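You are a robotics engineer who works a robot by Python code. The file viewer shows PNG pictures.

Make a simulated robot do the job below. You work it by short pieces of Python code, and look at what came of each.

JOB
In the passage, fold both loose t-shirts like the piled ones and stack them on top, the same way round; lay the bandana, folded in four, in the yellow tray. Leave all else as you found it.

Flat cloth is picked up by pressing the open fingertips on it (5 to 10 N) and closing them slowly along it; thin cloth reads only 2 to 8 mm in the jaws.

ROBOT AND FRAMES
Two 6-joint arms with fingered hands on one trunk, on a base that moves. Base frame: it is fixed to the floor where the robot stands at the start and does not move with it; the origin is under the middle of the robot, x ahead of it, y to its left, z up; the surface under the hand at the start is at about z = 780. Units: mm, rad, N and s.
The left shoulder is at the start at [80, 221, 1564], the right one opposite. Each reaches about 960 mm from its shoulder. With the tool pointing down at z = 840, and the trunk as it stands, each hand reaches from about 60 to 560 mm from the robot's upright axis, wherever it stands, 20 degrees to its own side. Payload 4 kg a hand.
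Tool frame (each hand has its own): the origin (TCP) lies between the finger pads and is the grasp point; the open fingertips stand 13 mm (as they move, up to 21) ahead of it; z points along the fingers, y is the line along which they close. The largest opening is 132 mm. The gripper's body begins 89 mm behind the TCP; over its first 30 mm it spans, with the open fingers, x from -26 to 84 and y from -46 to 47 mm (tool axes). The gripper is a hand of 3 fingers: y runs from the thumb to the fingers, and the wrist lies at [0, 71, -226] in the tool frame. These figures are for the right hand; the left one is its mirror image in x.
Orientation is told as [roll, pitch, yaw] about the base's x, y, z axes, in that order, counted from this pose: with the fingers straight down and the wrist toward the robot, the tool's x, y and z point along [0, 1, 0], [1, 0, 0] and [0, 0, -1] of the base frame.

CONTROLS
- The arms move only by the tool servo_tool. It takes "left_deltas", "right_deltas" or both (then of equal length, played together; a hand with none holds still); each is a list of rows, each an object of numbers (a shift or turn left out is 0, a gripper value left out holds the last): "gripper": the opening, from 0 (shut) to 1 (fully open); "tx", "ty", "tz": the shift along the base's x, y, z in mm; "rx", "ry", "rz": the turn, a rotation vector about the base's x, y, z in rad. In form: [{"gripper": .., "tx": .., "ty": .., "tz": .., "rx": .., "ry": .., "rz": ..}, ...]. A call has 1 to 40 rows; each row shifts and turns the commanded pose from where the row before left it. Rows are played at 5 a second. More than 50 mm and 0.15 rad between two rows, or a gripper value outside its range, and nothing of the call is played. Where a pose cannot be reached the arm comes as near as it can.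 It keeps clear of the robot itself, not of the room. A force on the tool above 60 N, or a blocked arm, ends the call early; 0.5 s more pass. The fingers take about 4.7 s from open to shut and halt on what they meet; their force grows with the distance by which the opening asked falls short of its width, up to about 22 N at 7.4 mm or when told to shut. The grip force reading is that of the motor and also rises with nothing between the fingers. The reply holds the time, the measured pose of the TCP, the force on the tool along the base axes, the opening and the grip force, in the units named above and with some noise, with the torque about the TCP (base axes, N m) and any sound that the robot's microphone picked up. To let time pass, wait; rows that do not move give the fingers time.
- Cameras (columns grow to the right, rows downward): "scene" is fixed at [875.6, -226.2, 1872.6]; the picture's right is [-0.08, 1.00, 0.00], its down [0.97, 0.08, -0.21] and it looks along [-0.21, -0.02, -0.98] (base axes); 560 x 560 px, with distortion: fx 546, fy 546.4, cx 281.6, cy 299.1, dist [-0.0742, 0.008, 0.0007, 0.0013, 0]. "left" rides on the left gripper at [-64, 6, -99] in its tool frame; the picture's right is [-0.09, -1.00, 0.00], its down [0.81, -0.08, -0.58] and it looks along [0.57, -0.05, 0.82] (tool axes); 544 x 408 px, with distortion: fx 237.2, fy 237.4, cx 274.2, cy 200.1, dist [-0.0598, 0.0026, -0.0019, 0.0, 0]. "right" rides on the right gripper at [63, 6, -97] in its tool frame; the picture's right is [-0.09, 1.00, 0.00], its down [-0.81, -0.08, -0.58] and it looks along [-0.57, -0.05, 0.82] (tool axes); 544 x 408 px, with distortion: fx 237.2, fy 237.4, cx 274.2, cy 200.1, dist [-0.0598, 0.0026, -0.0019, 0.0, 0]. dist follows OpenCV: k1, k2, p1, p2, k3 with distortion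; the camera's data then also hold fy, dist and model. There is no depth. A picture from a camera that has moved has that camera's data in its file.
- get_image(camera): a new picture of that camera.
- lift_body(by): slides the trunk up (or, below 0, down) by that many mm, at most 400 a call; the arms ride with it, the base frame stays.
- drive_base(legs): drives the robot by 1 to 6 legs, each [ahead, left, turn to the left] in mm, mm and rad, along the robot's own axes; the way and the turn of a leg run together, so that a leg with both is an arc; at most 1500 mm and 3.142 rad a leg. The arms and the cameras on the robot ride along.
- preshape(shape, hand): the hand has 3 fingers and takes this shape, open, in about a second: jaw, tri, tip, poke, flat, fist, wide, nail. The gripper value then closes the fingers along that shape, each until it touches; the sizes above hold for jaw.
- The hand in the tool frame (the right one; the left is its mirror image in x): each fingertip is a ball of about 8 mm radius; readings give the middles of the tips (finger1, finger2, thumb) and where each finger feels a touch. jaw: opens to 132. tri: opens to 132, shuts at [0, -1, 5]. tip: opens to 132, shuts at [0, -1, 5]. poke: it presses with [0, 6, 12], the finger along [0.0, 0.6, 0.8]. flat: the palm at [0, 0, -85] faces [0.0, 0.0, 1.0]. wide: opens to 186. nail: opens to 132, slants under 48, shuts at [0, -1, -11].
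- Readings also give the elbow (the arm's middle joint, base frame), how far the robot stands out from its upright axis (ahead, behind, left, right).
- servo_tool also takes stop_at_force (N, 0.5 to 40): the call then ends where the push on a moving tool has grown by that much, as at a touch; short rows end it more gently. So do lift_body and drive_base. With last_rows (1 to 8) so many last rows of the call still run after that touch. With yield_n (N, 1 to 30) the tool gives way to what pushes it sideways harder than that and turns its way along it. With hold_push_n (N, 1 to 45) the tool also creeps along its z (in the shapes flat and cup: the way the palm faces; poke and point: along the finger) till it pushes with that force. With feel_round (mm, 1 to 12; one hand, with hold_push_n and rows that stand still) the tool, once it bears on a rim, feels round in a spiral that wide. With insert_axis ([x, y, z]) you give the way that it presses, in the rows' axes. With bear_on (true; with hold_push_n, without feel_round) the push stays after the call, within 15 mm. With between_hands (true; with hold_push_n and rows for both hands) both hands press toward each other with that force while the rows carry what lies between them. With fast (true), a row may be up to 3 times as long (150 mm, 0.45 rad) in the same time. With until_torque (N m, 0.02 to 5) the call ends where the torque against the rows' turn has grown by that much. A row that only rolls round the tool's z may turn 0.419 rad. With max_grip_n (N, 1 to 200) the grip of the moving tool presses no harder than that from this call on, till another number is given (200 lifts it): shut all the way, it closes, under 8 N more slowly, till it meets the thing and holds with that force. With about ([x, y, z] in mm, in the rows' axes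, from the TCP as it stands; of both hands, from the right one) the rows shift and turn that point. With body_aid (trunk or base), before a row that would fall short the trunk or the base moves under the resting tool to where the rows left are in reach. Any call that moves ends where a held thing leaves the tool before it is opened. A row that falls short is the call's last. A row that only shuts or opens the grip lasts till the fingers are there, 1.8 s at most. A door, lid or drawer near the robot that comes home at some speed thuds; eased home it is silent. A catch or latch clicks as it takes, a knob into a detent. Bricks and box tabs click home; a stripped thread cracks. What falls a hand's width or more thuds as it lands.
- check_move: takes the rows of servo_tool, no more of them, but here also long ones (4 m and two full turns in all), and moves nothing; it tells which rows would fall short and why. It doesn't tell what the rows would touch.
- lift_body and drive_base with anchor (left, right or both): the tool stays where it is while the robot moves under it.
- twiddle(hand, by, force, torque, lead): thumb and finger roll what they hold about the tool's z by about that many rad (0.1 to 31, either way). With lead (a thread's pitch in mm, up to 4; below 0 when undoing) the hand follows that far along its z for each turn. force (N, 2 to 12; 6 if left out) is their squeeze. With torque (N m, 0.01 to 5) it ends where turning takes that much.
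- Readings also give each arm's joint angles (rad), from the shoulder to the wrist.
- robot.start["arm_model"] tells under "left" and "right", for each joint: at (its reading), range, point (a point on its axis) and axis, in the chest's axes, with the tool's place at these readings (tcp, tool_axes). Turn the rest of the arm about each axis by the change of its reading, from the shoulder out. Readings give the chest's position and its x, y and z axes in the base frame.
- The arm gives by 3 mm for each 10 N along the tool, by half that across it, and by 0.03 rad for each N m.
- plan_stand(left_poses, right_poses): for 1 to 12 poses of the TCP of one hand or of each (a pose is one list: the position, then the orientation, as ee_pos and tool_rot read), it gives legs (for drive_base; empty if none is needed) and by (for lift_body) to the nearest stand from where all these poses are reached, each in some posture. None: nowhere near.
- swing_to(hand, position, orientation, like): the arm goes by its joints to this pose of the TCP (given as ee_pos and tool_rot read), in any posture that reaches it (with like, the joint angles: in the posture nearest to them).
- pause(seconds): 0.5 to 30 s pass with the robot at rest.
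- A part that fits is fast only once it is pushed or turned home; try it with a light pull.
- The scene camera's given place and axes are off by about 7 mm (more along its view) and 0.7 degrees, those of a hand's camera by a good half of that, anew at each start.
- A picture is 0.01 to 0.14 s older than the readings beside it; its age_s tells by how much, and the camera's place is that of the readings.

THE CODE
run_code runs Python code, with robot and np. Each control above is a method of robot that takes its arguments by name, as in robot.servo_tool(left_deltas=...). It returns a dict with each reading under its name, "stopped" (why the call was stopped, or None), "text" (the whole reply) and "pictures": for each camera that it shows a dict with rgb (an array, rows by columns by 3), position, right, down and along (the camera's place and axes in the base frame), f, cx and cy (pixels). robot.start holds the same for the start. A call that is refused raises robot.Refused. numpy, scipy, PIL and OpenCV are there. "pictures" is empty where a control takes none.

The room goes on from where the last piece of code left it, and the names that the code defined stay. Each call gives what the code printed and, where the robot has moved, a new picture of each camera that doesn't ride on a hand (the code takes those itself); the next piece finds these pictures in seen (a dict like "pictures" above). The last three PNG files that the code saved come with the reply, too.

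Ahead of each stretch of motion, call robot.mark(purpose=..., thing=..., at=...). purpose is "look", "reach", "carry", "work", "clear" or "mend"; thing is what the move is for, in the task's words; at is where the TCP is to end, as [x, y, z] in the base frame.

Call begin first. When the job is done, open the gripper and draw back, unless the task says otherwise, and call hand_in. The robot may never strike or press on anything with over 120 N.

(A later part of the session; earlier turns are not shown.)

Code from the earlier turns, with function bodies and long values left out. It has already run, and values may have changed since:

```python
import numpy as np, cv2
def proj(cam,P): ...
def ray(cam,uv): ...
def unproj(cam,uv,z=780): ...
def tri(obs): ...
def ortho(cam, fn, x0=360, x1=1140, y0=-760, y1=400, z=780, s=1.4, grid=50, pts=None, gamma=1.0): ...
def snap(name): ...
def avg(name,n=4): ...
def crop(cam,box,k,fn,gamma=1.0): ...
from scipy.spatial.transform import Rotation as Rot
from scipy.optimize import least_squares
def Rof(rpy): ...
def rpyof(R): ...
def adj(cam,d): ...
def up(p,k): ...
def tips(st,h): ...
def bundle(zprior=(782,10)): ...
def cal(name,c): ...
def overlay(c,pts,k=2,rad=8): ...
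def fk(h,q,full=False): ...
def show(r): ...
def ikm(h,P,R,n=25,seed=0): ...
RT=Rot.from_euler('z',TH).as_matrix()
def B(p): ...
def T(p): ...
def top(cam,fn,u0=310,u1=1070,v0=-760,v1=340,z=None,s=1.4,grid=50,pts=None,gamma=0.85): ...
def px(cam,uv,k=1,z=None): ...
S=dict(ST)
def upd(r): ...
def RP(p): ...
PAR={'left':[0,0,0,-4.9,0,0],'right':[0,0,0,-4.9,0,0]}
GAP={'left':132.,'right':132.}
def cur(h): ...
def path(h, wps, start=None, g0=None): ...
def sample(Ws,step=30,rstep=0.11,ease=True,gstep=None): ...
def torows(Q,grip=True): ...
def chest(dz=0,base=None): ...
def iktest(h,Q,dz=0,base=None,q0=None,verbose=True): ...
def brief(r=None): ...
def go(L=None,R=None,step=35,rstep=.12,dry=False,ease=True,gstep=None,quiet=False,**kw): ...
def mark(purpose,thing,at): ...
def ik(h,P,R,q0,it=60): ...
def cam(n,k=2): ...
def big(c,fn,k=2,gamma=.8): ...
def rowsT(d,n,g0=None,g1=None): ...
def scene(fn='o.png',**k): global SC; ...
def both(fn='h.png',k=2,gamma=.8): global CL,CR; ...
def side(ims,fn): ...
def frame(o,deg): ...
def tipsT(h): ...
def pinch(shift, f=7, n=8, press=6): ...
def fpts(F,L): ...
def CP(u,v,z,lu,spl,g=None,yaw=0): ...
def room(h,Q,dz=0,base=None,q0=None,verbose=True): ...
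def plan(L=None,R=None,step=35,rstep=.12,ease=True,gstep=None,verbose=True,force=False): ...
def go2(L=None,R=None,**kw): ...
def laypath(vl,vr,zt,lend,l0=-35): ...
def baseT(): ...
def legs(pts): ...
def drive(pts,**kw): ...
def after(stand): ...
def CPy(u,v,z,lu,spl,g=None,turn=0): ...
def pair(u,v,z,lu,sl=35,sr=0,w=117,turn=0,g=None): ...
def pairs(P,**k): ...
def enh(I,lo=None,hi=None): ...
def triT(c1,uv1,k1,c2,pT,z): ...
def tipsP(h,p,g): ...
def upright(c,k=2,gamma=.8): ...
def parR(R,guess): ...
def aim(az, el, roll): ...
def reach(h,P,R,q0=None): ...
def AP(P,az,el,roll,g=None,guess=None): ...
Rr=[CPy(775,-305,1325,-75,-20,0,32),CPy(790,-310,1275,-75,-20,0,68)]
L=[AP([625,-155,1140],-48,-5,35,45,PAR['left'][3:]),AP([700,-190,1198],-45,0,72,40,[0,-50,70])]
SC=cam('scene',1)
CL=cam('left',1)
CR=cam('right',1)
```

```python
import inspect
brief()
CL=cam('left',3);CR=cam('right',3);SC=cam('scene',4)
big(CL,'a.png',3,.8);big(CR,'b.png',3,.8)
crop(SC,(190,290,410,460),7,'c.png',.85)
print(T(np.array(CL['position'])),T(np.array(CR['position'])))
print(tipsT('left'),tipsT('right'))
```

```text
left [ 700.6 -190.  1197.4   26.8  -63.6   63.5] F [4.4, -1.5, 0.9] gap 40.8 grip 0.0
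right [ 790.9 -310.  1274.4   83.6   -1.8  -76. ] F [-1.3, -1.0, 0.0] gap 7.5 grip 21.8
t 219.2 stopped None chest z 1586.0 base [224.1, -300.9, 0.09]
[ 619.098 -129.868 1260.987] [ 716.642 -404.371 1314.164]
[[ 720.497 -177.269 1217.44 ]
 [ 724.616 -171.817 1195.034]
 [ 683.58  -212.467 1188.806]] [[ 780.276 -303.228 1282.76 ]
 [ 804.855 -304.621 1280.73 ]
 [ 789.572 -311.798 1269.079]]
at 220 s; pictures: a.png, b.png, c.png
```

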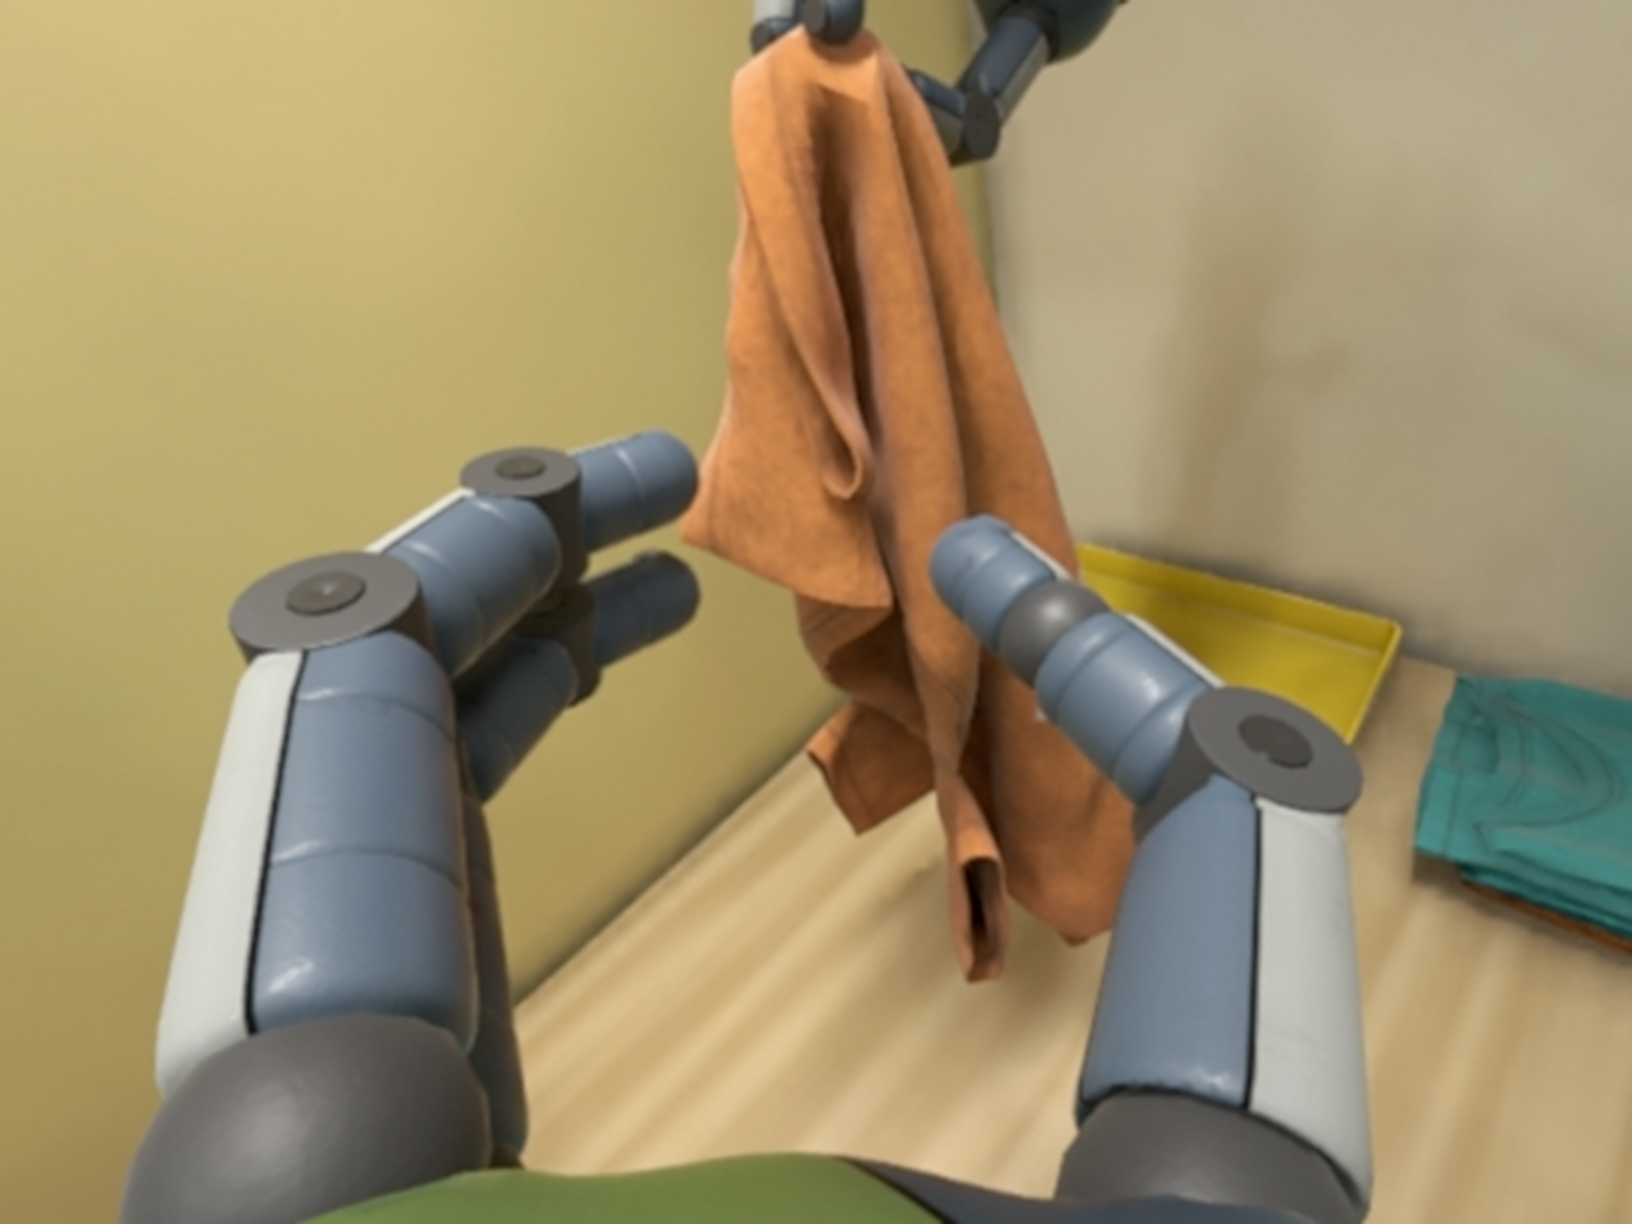

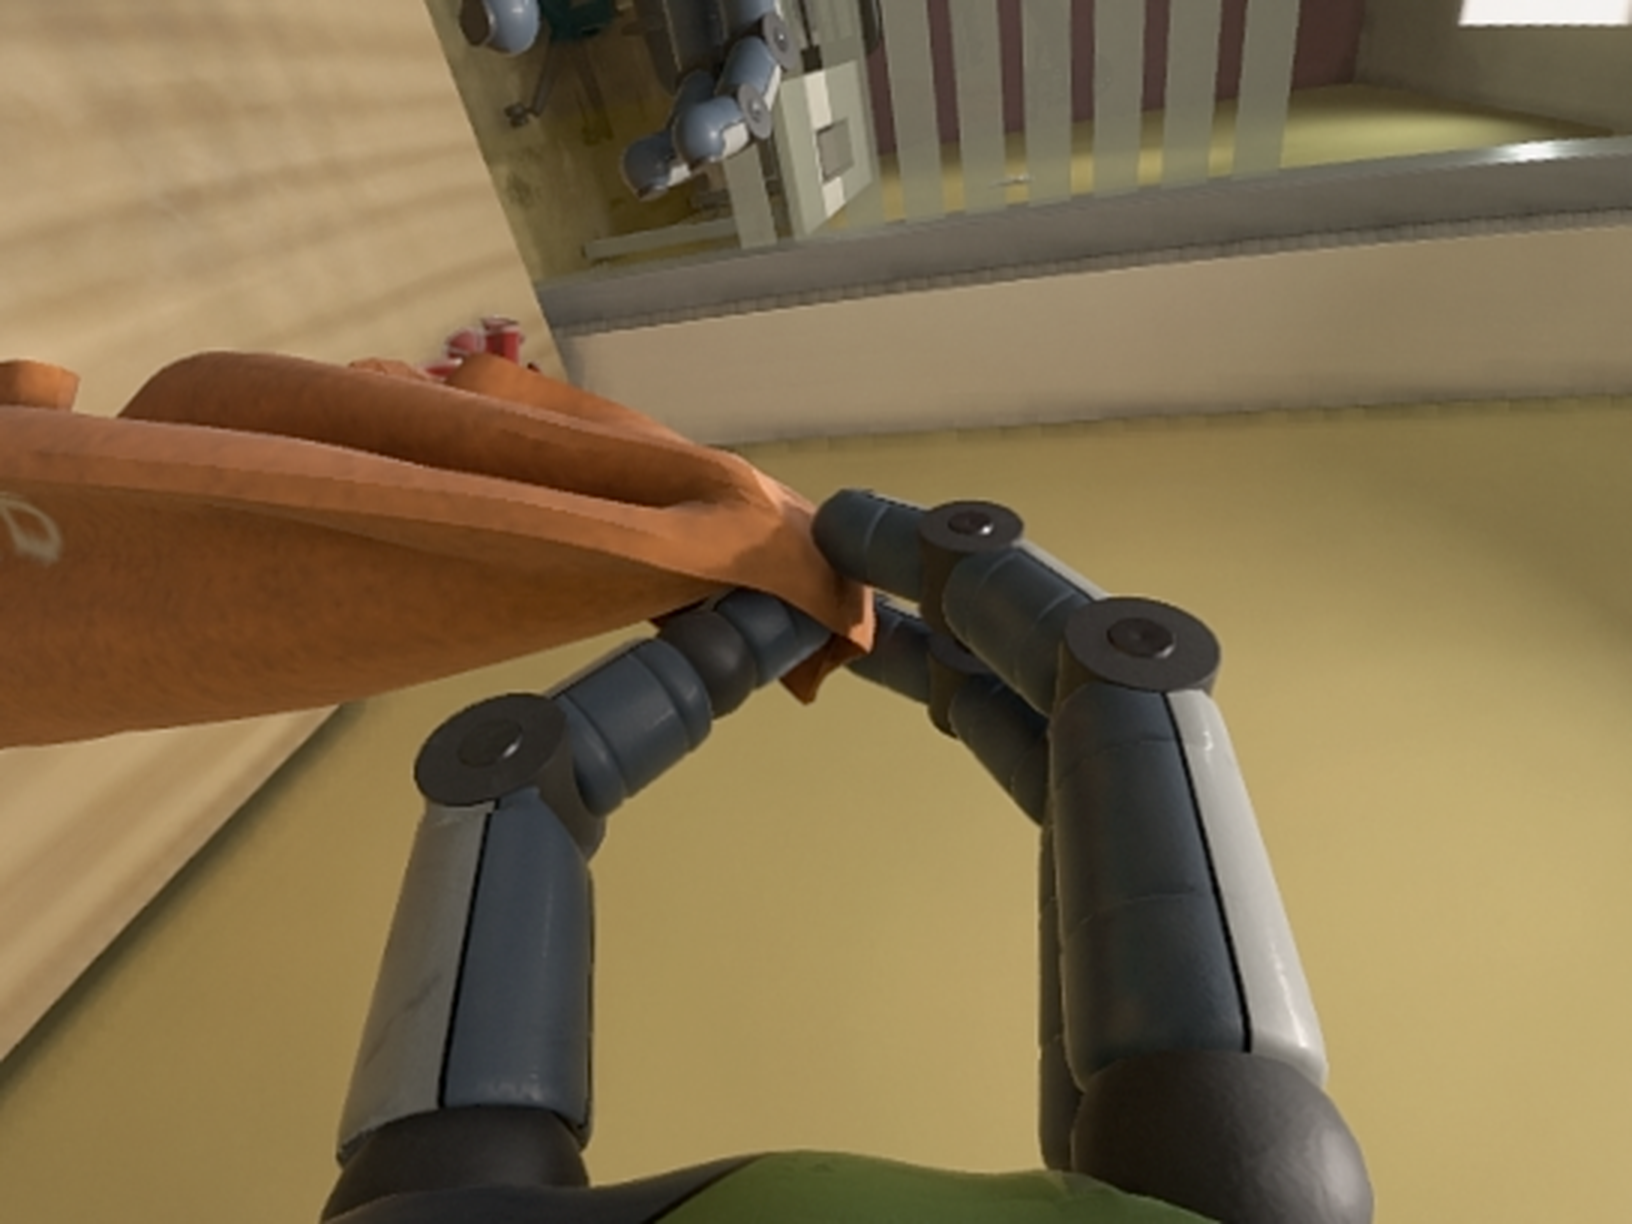

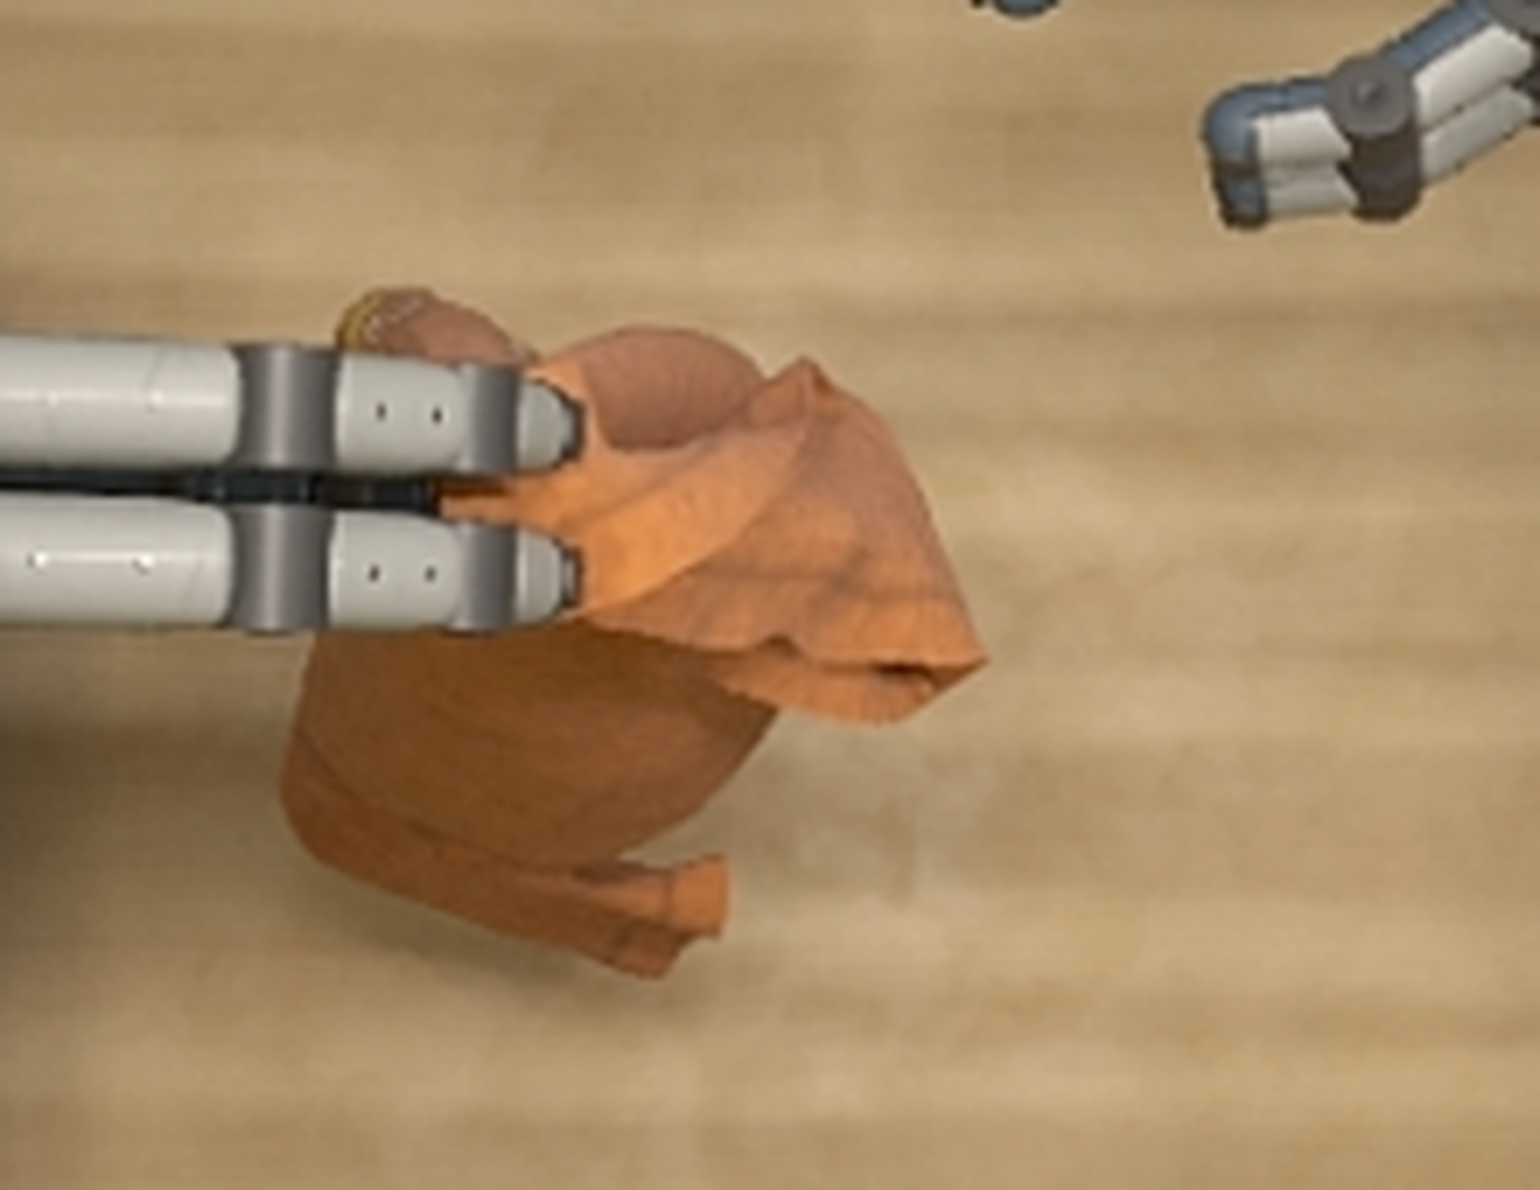

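```python
def s7(x,y,k=7,o=(190,290)): return np.array(o)+up((x,y),k)
for nm,l,s in [('A',(845,497),s7(805,362)),('B',(682,537),s7(985,660)),('C',(888,605),s7(805,362)),('A2',(845,497),s7(850,395)),('sh',(737,72),s7(600,610)),('C2',(888,605),s7(860,400))]:
    P,e=tri([(CL,up(l,3)),(SC,s)]);print(nm,T(P).round(1),np.round(e,1),np.linalg.norm(T(P)-cur('right')[:3]).round())
crop(CL,(215,0,375,230),7,'a.png',.9)
crop(SC,(250,325,345,405),16,'c.png',.9)
```

```text
A [ 754.6 -251.2 1170.1] [5.2 5.2] 125.0
B [ 806.8 -220.9 1159.7] [1.8 1.8] 146.0
C [ 748.3 -250.5 1133.8] [3.4 3.4] 159.0
A2 [ 757.6 -247.  1170.1] [0. 0.] 126.0
sh [ 807.2 -291.3 1275.9] [3.7 3.7] 25.0
C2 [ 751.8 -244.9 1134.2] [3. 3.] 159.0
at 220 s; pictures: a.png, c.png
```

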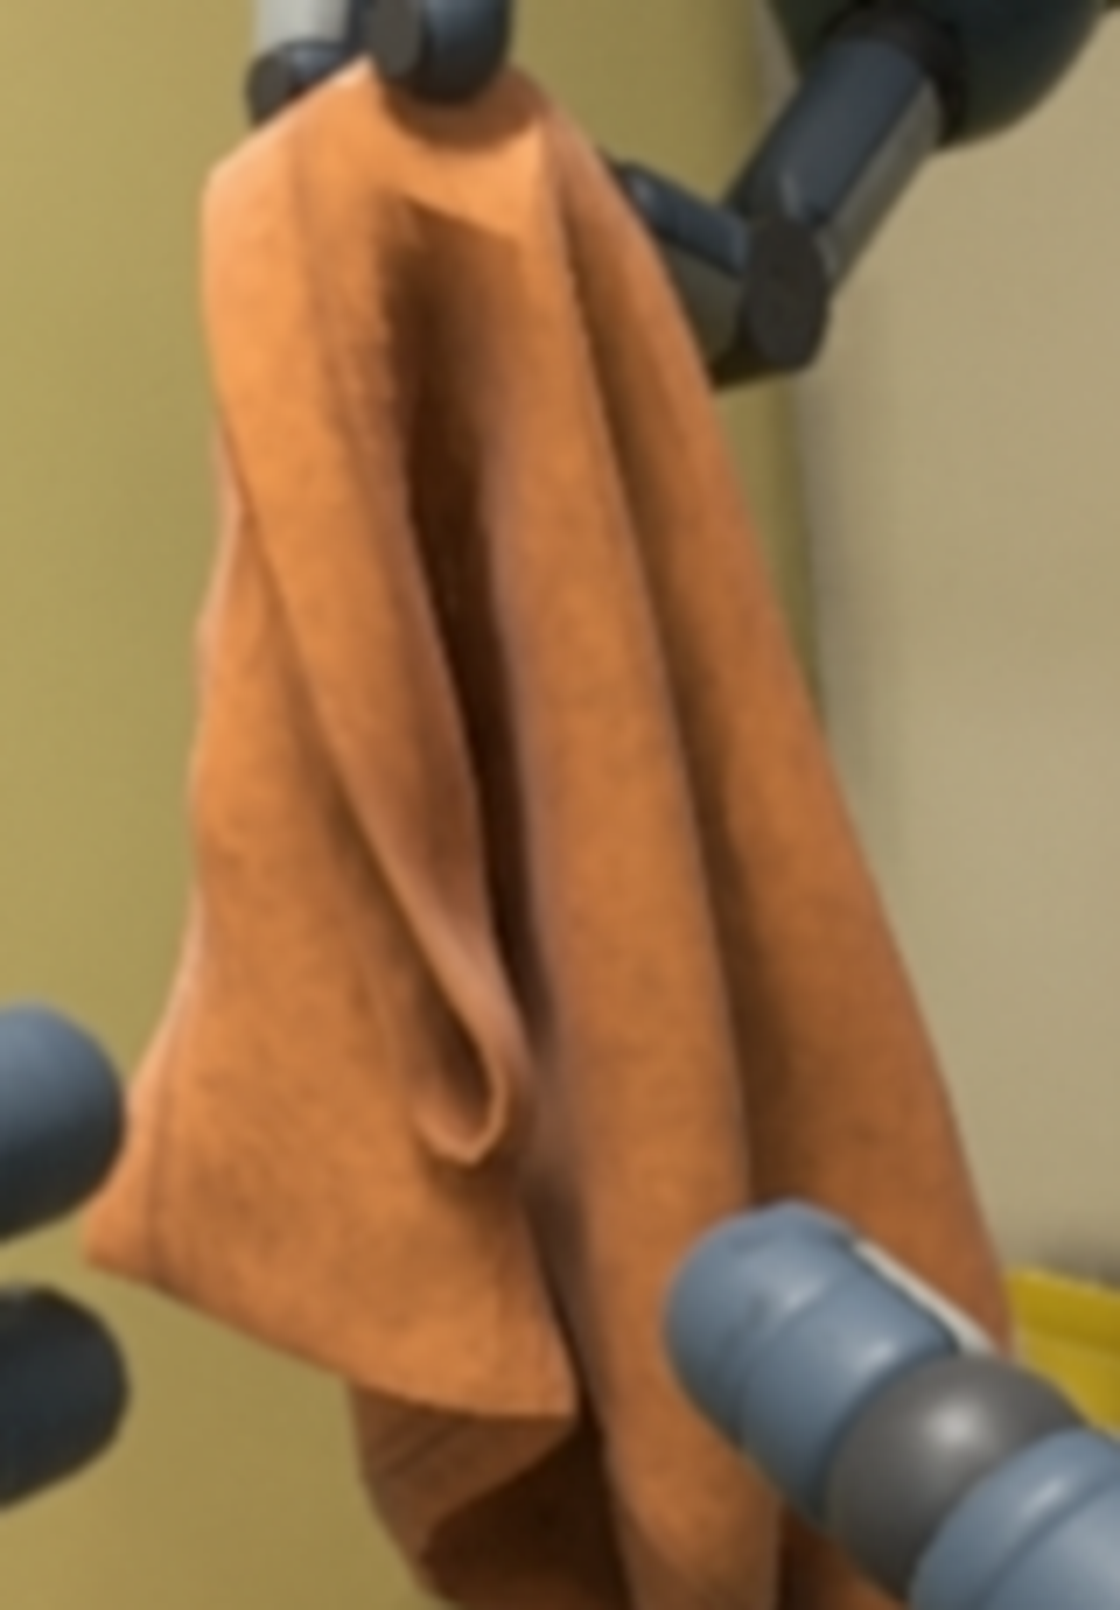

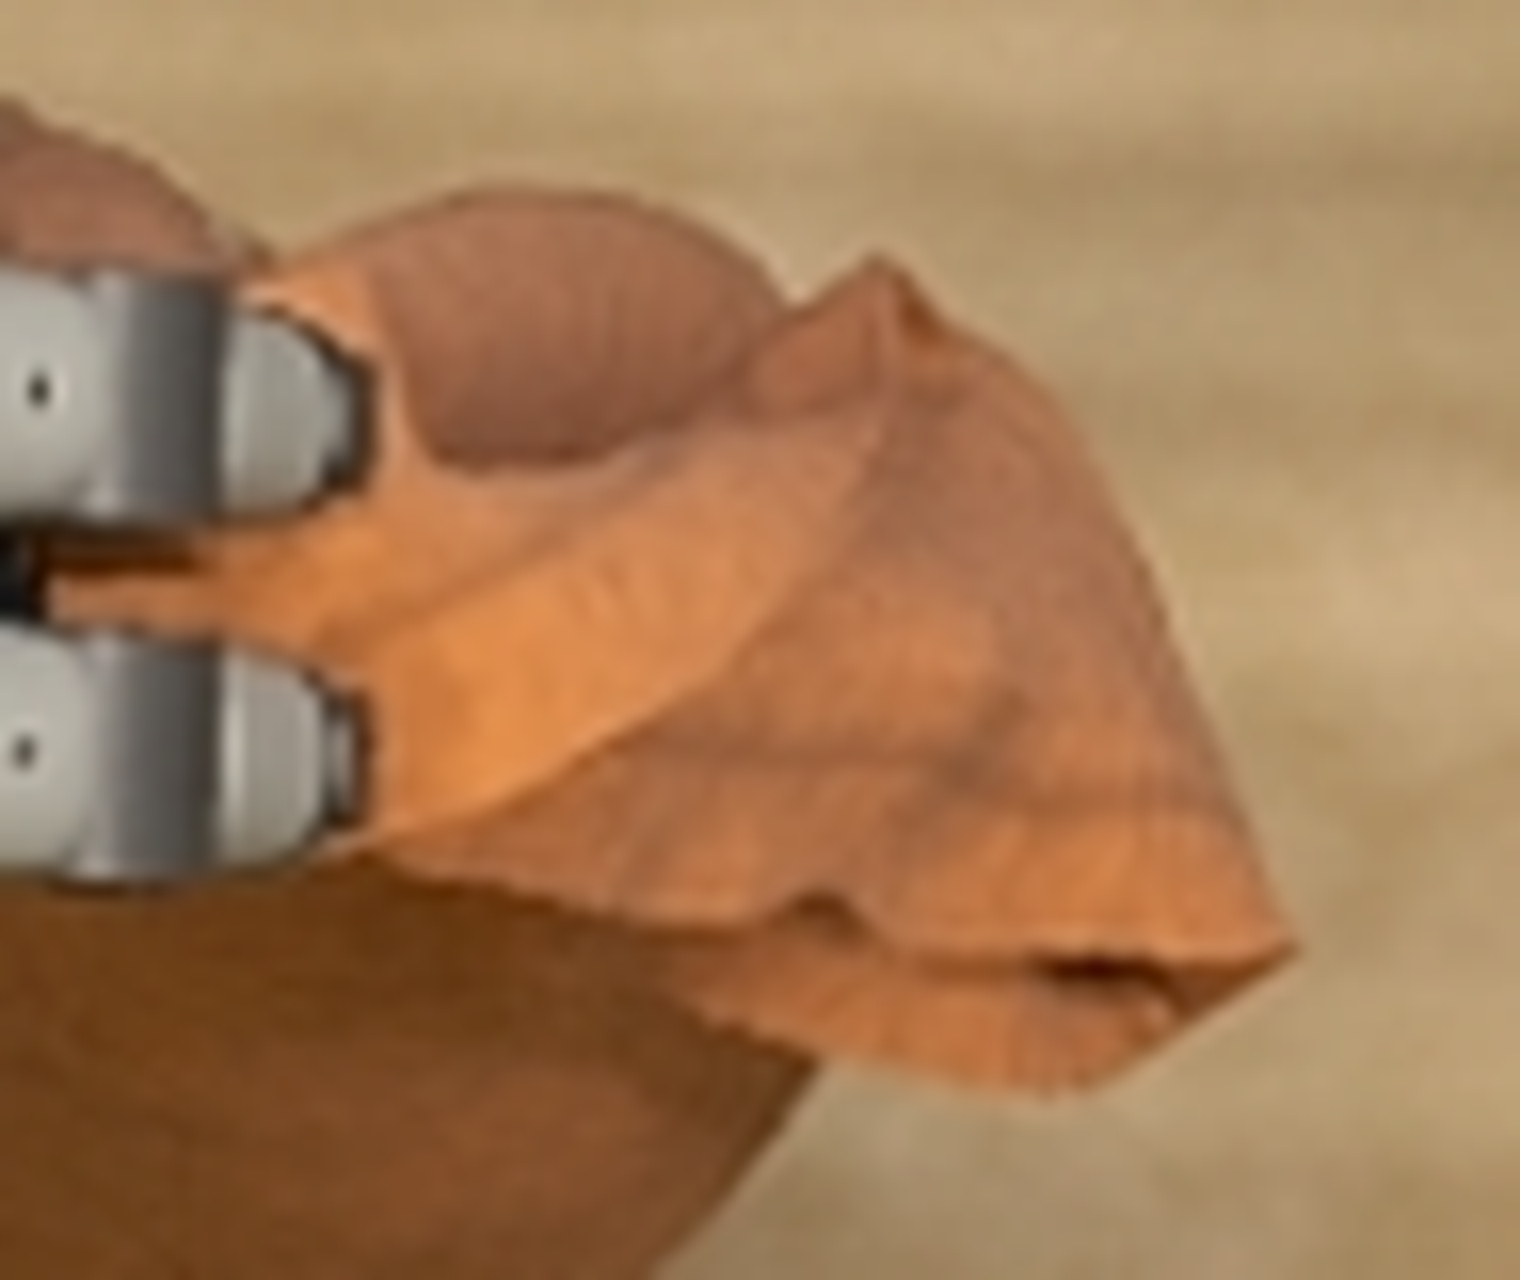

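```python
from PIL import ImageDraw
def epi(c1,pts,c2,box,k,fn,ds=np.arange(150,300,10),gamma=.9):
    I=crop(c2,box,k,None,gamma);D=ImageDraw.Draw(I);cols=['red','lime','cyan','yellow','magenta','white','blue','black']
    for i,p in enumerate(pts):
        d=ray(c1,p);P=np.array(c1['position'])+ds[:,None]*d
        q=(proj(c2,P)-np.array(box[:2])+.5)*k-.5
        D.line([tuple(x) for x in q],fill=cols[i%8],width=1)
        for x,dd in zip(q,ds): D.ellipse([x[0]-2,x[1]-2,x[0]+2,x[1]+2],fill=cols[i%8]);D.text((x[0]+3,x[1]+3),'%d'%dd,fill=cols[i%8])
    I.save(fn)
def l7(x,y): return np.array([215,0])+up((x,y),7)
pts=[l7(470,1160),l7(497,1070),l7(330,780),l7(235,470),l7(575,1405),l7(85,1250),l7(412,1085),l7(400,1900)]
epi(CL,pts[:7],SC,(250,325,345,405),16,'c.png')
for p in pts[:7]: print([T(np.array(CL['position'])+d*ray(CL,p)).round() for d in (190,200,210,220,230)])
# check of the calibration with the fingertips
for h in('left','right'):
    print(h,((proj(SC,tips(S,h))-np.array([190,290])+.5)*7-.5).round(),((proj(CL,tips(S,h))+.5)*3-.5).round())
```

```text
[array([ 749., -240., 1176.]), array([ 755., -246., 1171.]), array([ 762., -251., 1167.]), array([ 769., -257., 1162.]), array([ 776., -263., 1158.])]
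[array([ 748., -246., 1184.]), array([ 755., -252., 1180.]), array([ 762., -258., 1176.]), array([ 768., -265., 1172.]), array([ 775., -271., 1168.])]
[array([ 763., -245., 1217.]), array([ 771., -251., 1214.]), array([ 778., -257., 1212.]), array([ 786., -264., 1209.]), array([ 794., -270., 1207.])]
[array([ 768., -247., 1247.]), array([ 776., -253., 1247.]), array([ 784., -259., 1246.]), array([ 792., -266., 1245.]), array([ 799., -272., 1244.])]
[array([ 733., -234., 1150.]), array([ 739., -239., 1145.]), array([ 745., -245., 1139.]), array([ 751., -250., 1133.]), array([ 757., -256., 1127.])]
[array([ 774., -203., 1179.]), array([ 782., -207., 1174.]), array([ 790., -211., 1170.]), array([ 798., -215., 1165.]), array([ 806., -219., 1161.])]
[array([ 755., -239., 1185.]), array([ 762., -245., 1181.]), array([ 769., -251., 1177.]), array([ 776., -256., 1173.]), array([ 783., -262., 1168.])]
left [[1258.  143.]
 [1268.  189.]
 [1032.  -20.]] [[656. 483.]
 [664. 603.]
 [989. 573.]]
right [[539. 448.]
 [532. 609.]
 [487. 518.]] [[839.   8.]
 [784.  39.]
 [847.  70.]]
at 220 s; pictures: c.png
```

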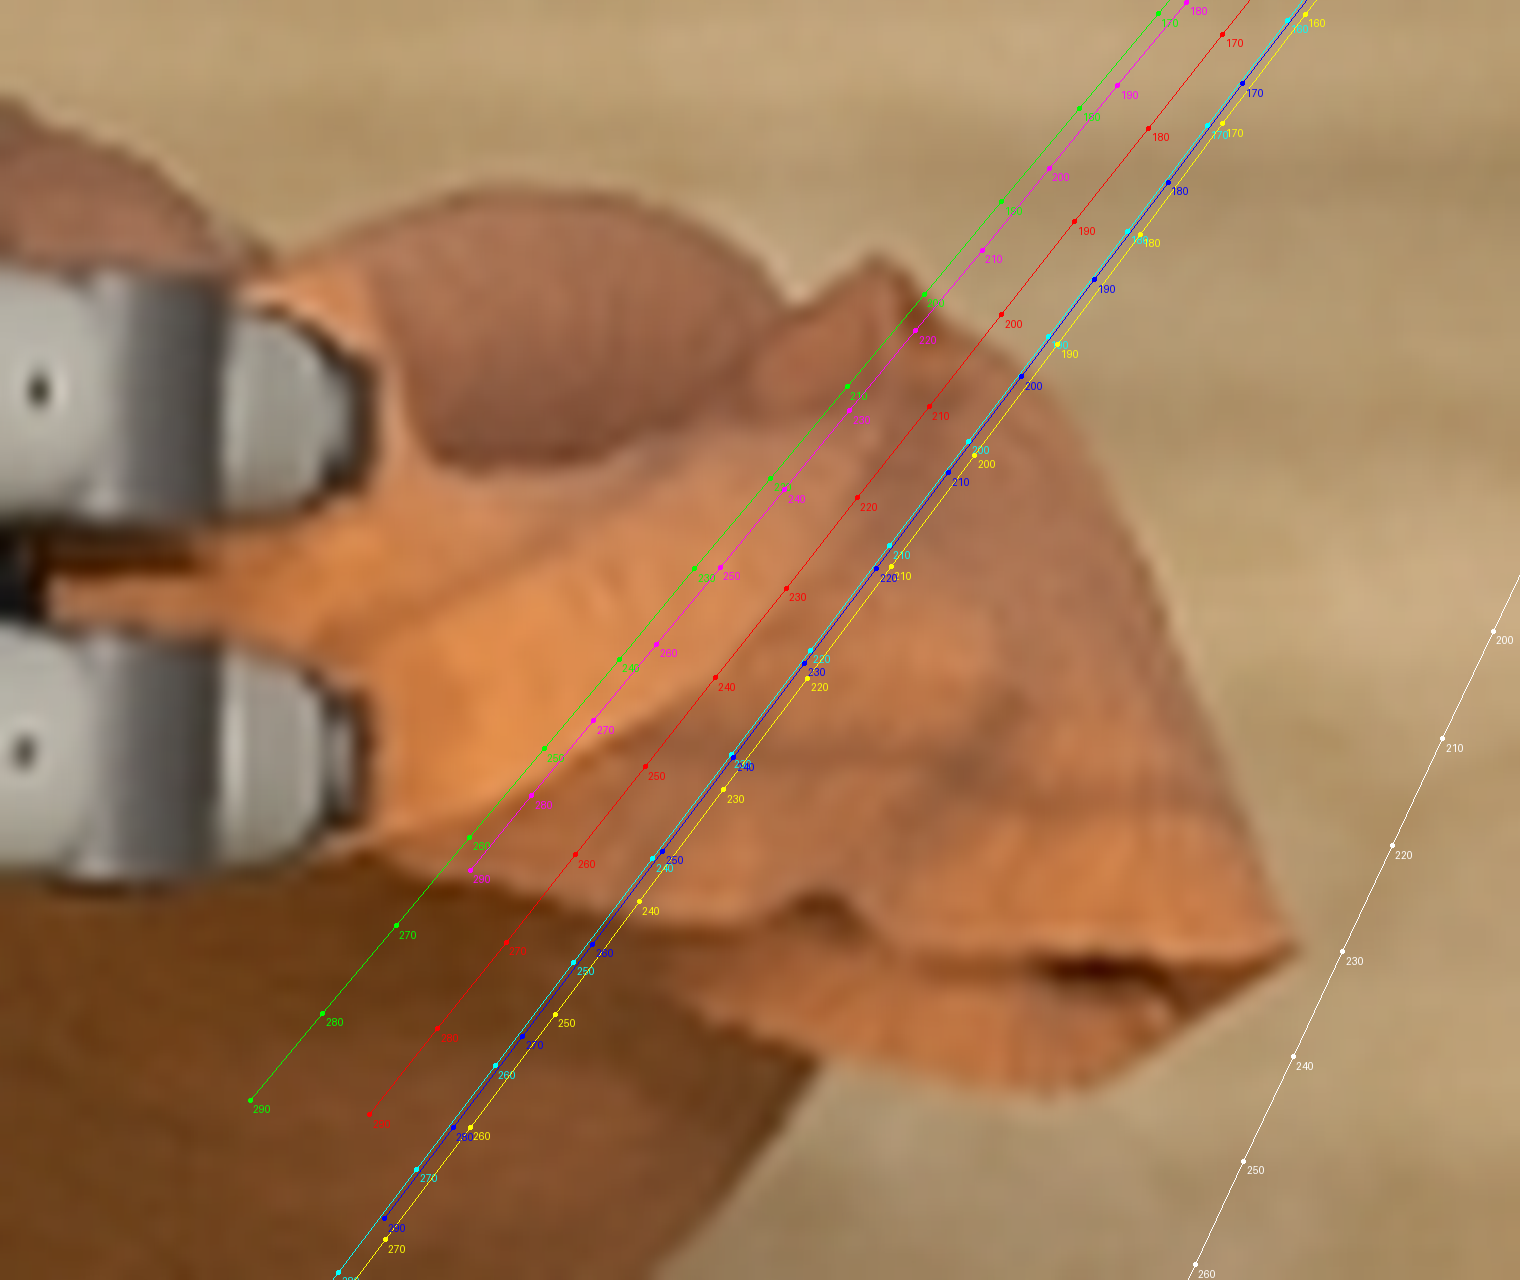

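```python
def along(P,az,el,d):
    a,e=np.radians(az),np.radians(el);return (np.array(P,float)+d*np.array([np.cos(e)*np.cos(a),np.cos(e)*np.sin(a),np.sin(e)])).tolist()
GA=[766,-255,1184]
for az,el,roll in[(-45,-18,90),(-45,-18,100),(-40,-20,95),(-45,-10,85)]:
    print(az,el,roll);g=list(cur('left')[3:6])
    plan([AP(along(GA,az,el,-38),az,el,roll,27,g),AP(GA,az,el,roll,27,g)],None)
```

```text
-45 -18 90
7 rows every row is in reach
left OK bad [] elbow v -101..-91 u 265..325 z>1207 | wrist v -53..17 u 588..664 z>1220 | cam v>-201 | j3>1.77 j5<1.85 j6<0.45
-45 -18 100
9 rows every row is in reach
left OK bad [] elbow v -101..-92 u 265..321 z>1207 | wrist v -51..17 u 588..661 z>1220 | cam v>-191 | j3>1.75 j5<1.85 j6<0.56
-40 -20 95
9 rows every row is in reach
left OK bad [] elbow v -101..-94 u 265..308 z>1207 | wrist v -63..17 u 588..647 z>1220 | cam v>-202 | j3>1.83 j5<1.83 j6<0.58
-45 -10 85
6 rows every row is in reach
left OK bad [] elbow v -101..-92 u 265..319 z>1207 | wrist v -49..17 u 588..659 z>1220 | cam v>-196 | j3>1.72 j5<1.83 j6<0.21
at 220 s; pictures: scene
```

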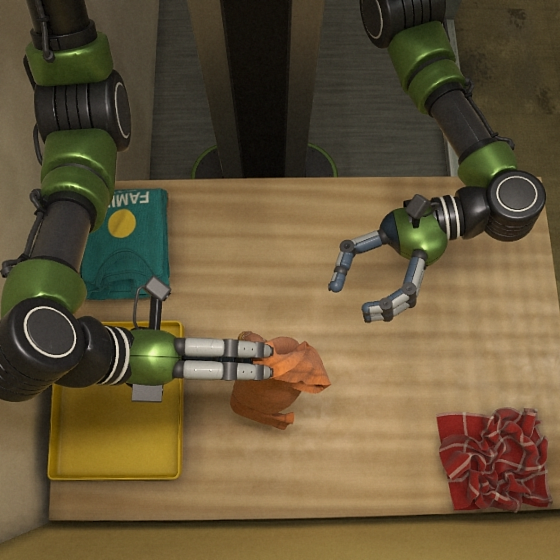

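```python
az,el,roll=-45,-16,95
mark('reach','orange t-shirt hem corner',GA)
g=list(cur('left')[3:6])
r=go2([AP(along(GA,az,el,-36),az,el,roll,26,g)],None)
CL0=CL
CL=cam('left',3);SC=cam('scene',3)
crop(CL,(180,20,400,260),6,'a.png',.9)
crop(SC,(250,305,375,405),12,'c.png',.9)
print(tipsT('left'))
```

```text
left [ 741.7 -231.1 1193.8   50.5  -52.6   52. ] F [3.9, -1.6, 0.9] gap 25.5 grip 0.0
right [ 791.  -310.  1274.4   83.6   -1.8  -76. ] F [-1.4, -0.6, -0.1] gap 7.5 grip 21.5
t 221.9 stopped None chest z 1586.0 base [224.1, -300.9, 0.09]
  > left joints allow a turn about the tool's z of: [3.491, -2.269]
  > stops so far: 1
[[ 763.032 -221.477 1201.453]
 [ 755.975 -217.472 1179.247]
 [ 730.311 -248.74  1195.418]]
at 222 s; pictures: scene, a.png, c.png
```

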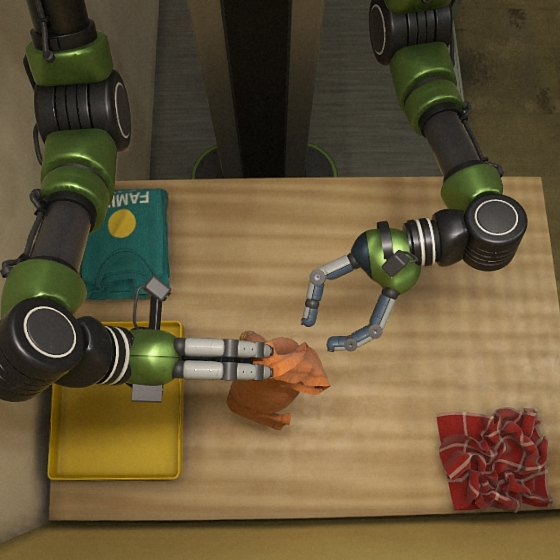

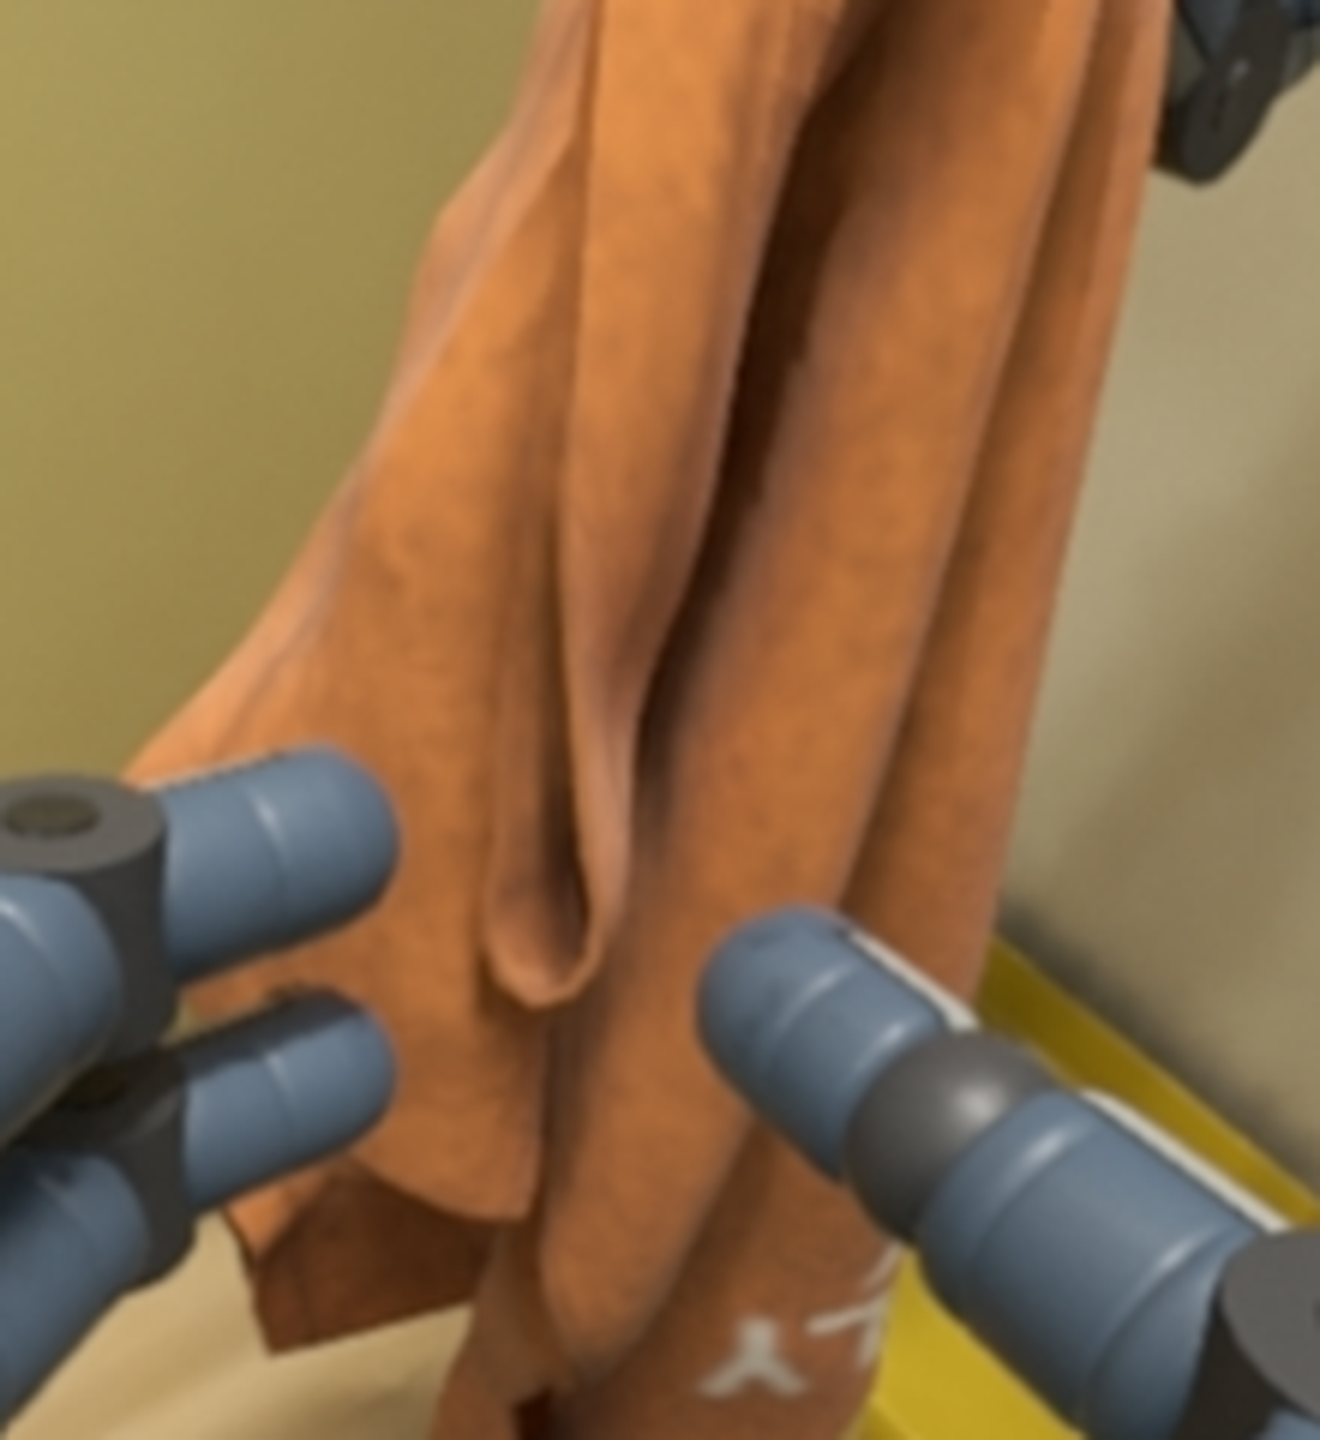

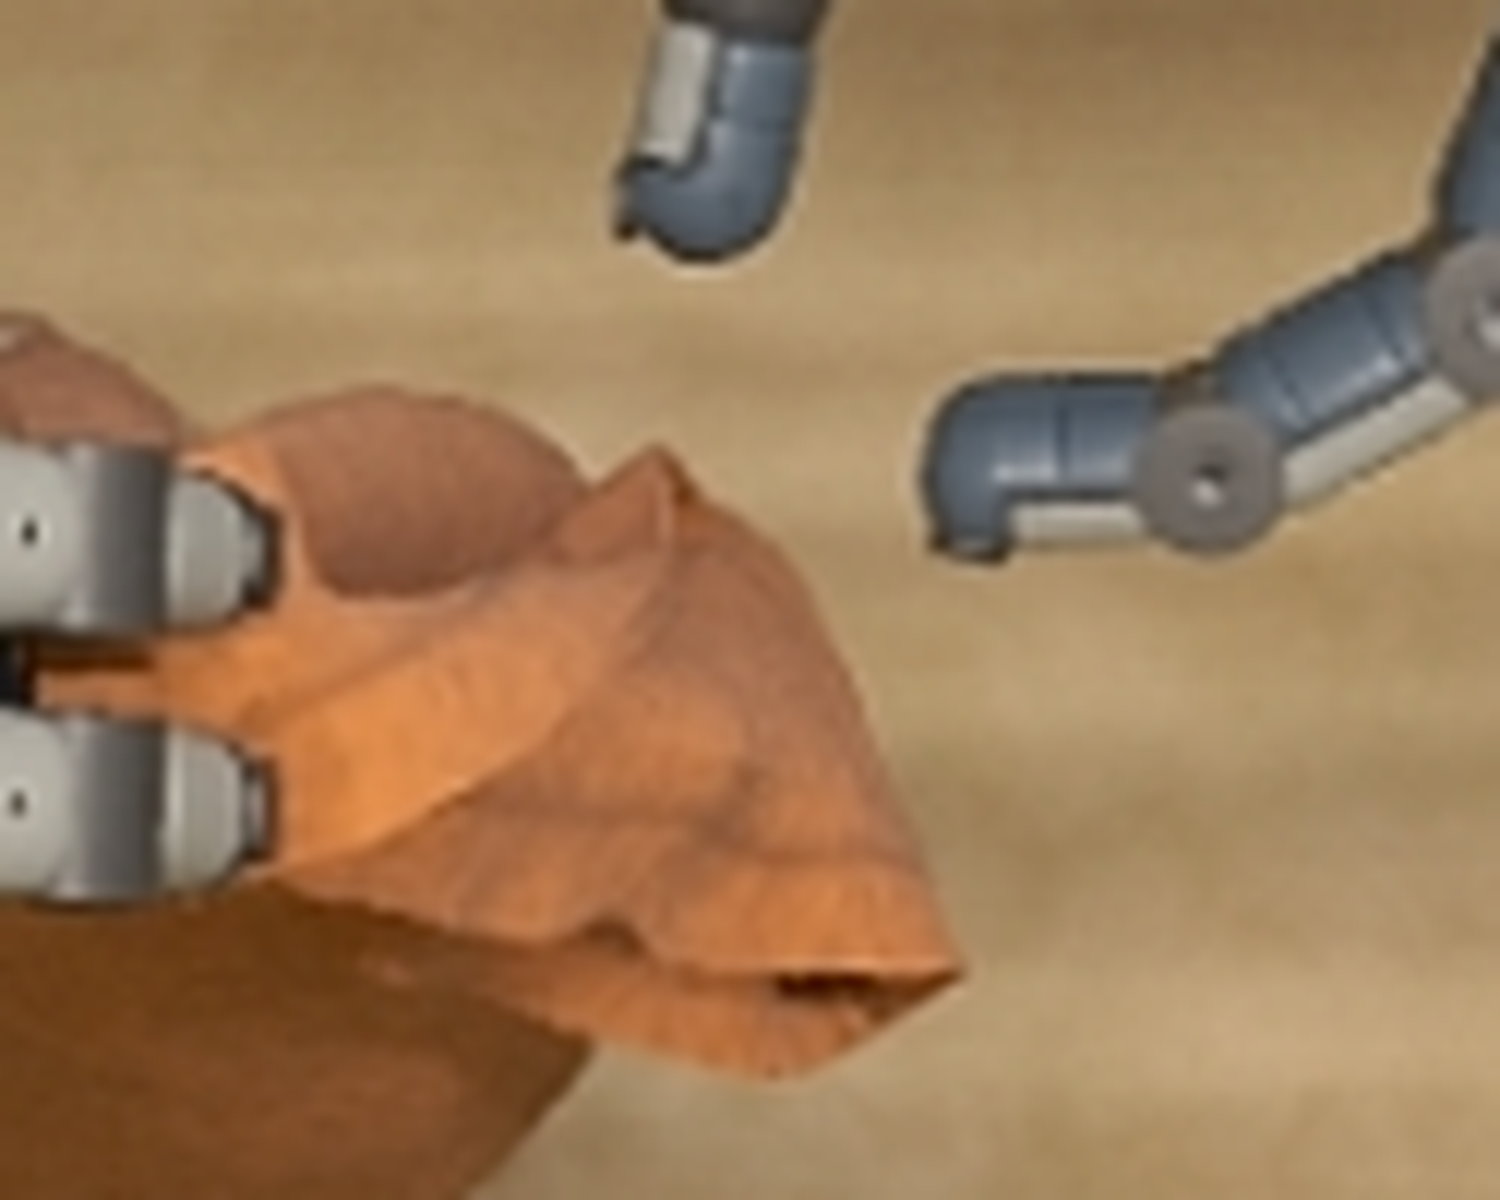

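```python
def l6(x,y): return np.array([180,20])+up((x,y),6)
def s12(x,y): return np.array([250,305])+up((x,y),12)
for nm,a,b,s in[('bottom',l7(470,1160),l6(545,1003),s12(700,500)),('outer',l7(497,1075),l6(597,905),s12(662,452)),('C',l7(572,1412),l6(527,1215),None),('inner',l7(412,1100),l6(487,930),None)]:
    P,e=tri([(CL0,a),(CL,b)]);print(nm,T(P).round(1),np.round(e,1))
    if s is not None: P,e=tri([(CL0,a),(CL,b),(SC,s)]);print('   3',T(P).round(1),np.round(e,1))
    Rm=RP(cur('left'));print('   tool',(Rm.T@(P-B(cur('left')[:3]))).round(1))
```

```text
bottom [ 758.6 -248.7 1169.2] [0.3 0.3]
   3 [ 758.6 -249.8 1168.7] [1.2 0.4 1.6]
   tool [17.3  0.1 31.1]
outer [ 763.3 -259.8 1174.3] [0. 0.]
   3 [ 756.3 -254.3 1180.1] [1.8 2.8 2.7]
   tool [ 6.4 -5.7 29.5]
C [ 754.7 -251.9 1129.1] [0.4 0.4]
   tool [55.8 -0.6 40.8]
inner [ 764.6 -245.6 1177.2] [0.8 0.8]
   tool [ 8.1  6.6 30.1]
at 222 s; pictures: none, as the robot has not moved
```

```python
p=list(cur('left'));Rm=RP(p)
tgt=np.array(p[:3])+T(Rm@np.array([-3,0,37.]))
r=go2([[*tgt,*p[3:6],26]],None,step=15,quiet=True)
c1=cam('left',1)
r=upd(robot.servo_tool(left_deltas=rowsT([0,0,0],4,26,0)+[{}]*2));GAP['left']=0;brief(r)
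CL=cam('left',3);SC=cam('scene',3)
crop(c1,(180,20,400,260),5,'b.png',.9)
crop(CL,(180,20,400,260),5,'a.png',.9)
crop(SC,(250,305,375,405),10,'c.png',.9)
```

```text
left [ 767.6 -256.1 1186.3   50.5  -52.6   52. ] F [3.8, -1.9, 1.0] gap 8.2 grip 21.2
right [ 790.4 -309.9 1274.7   83.6   -1.8  -76. ] F [-1.3, -0.8, 0.1] gap 7.5 grip 22.2
t 226.1 stopped None chest z 1586.0 base [224.1, -300.9, 0.09]
  > left_mean force: [3.73, -1.71, 0.88]
  > right_mean force: [-1.31, -0.83, 0.27]
  > left joints allow a turn about the tool's z of: [3.491, -2.443]
  > stops so far: 1
at 226 s; pictures: scene, b.png, a.png, c.png
```

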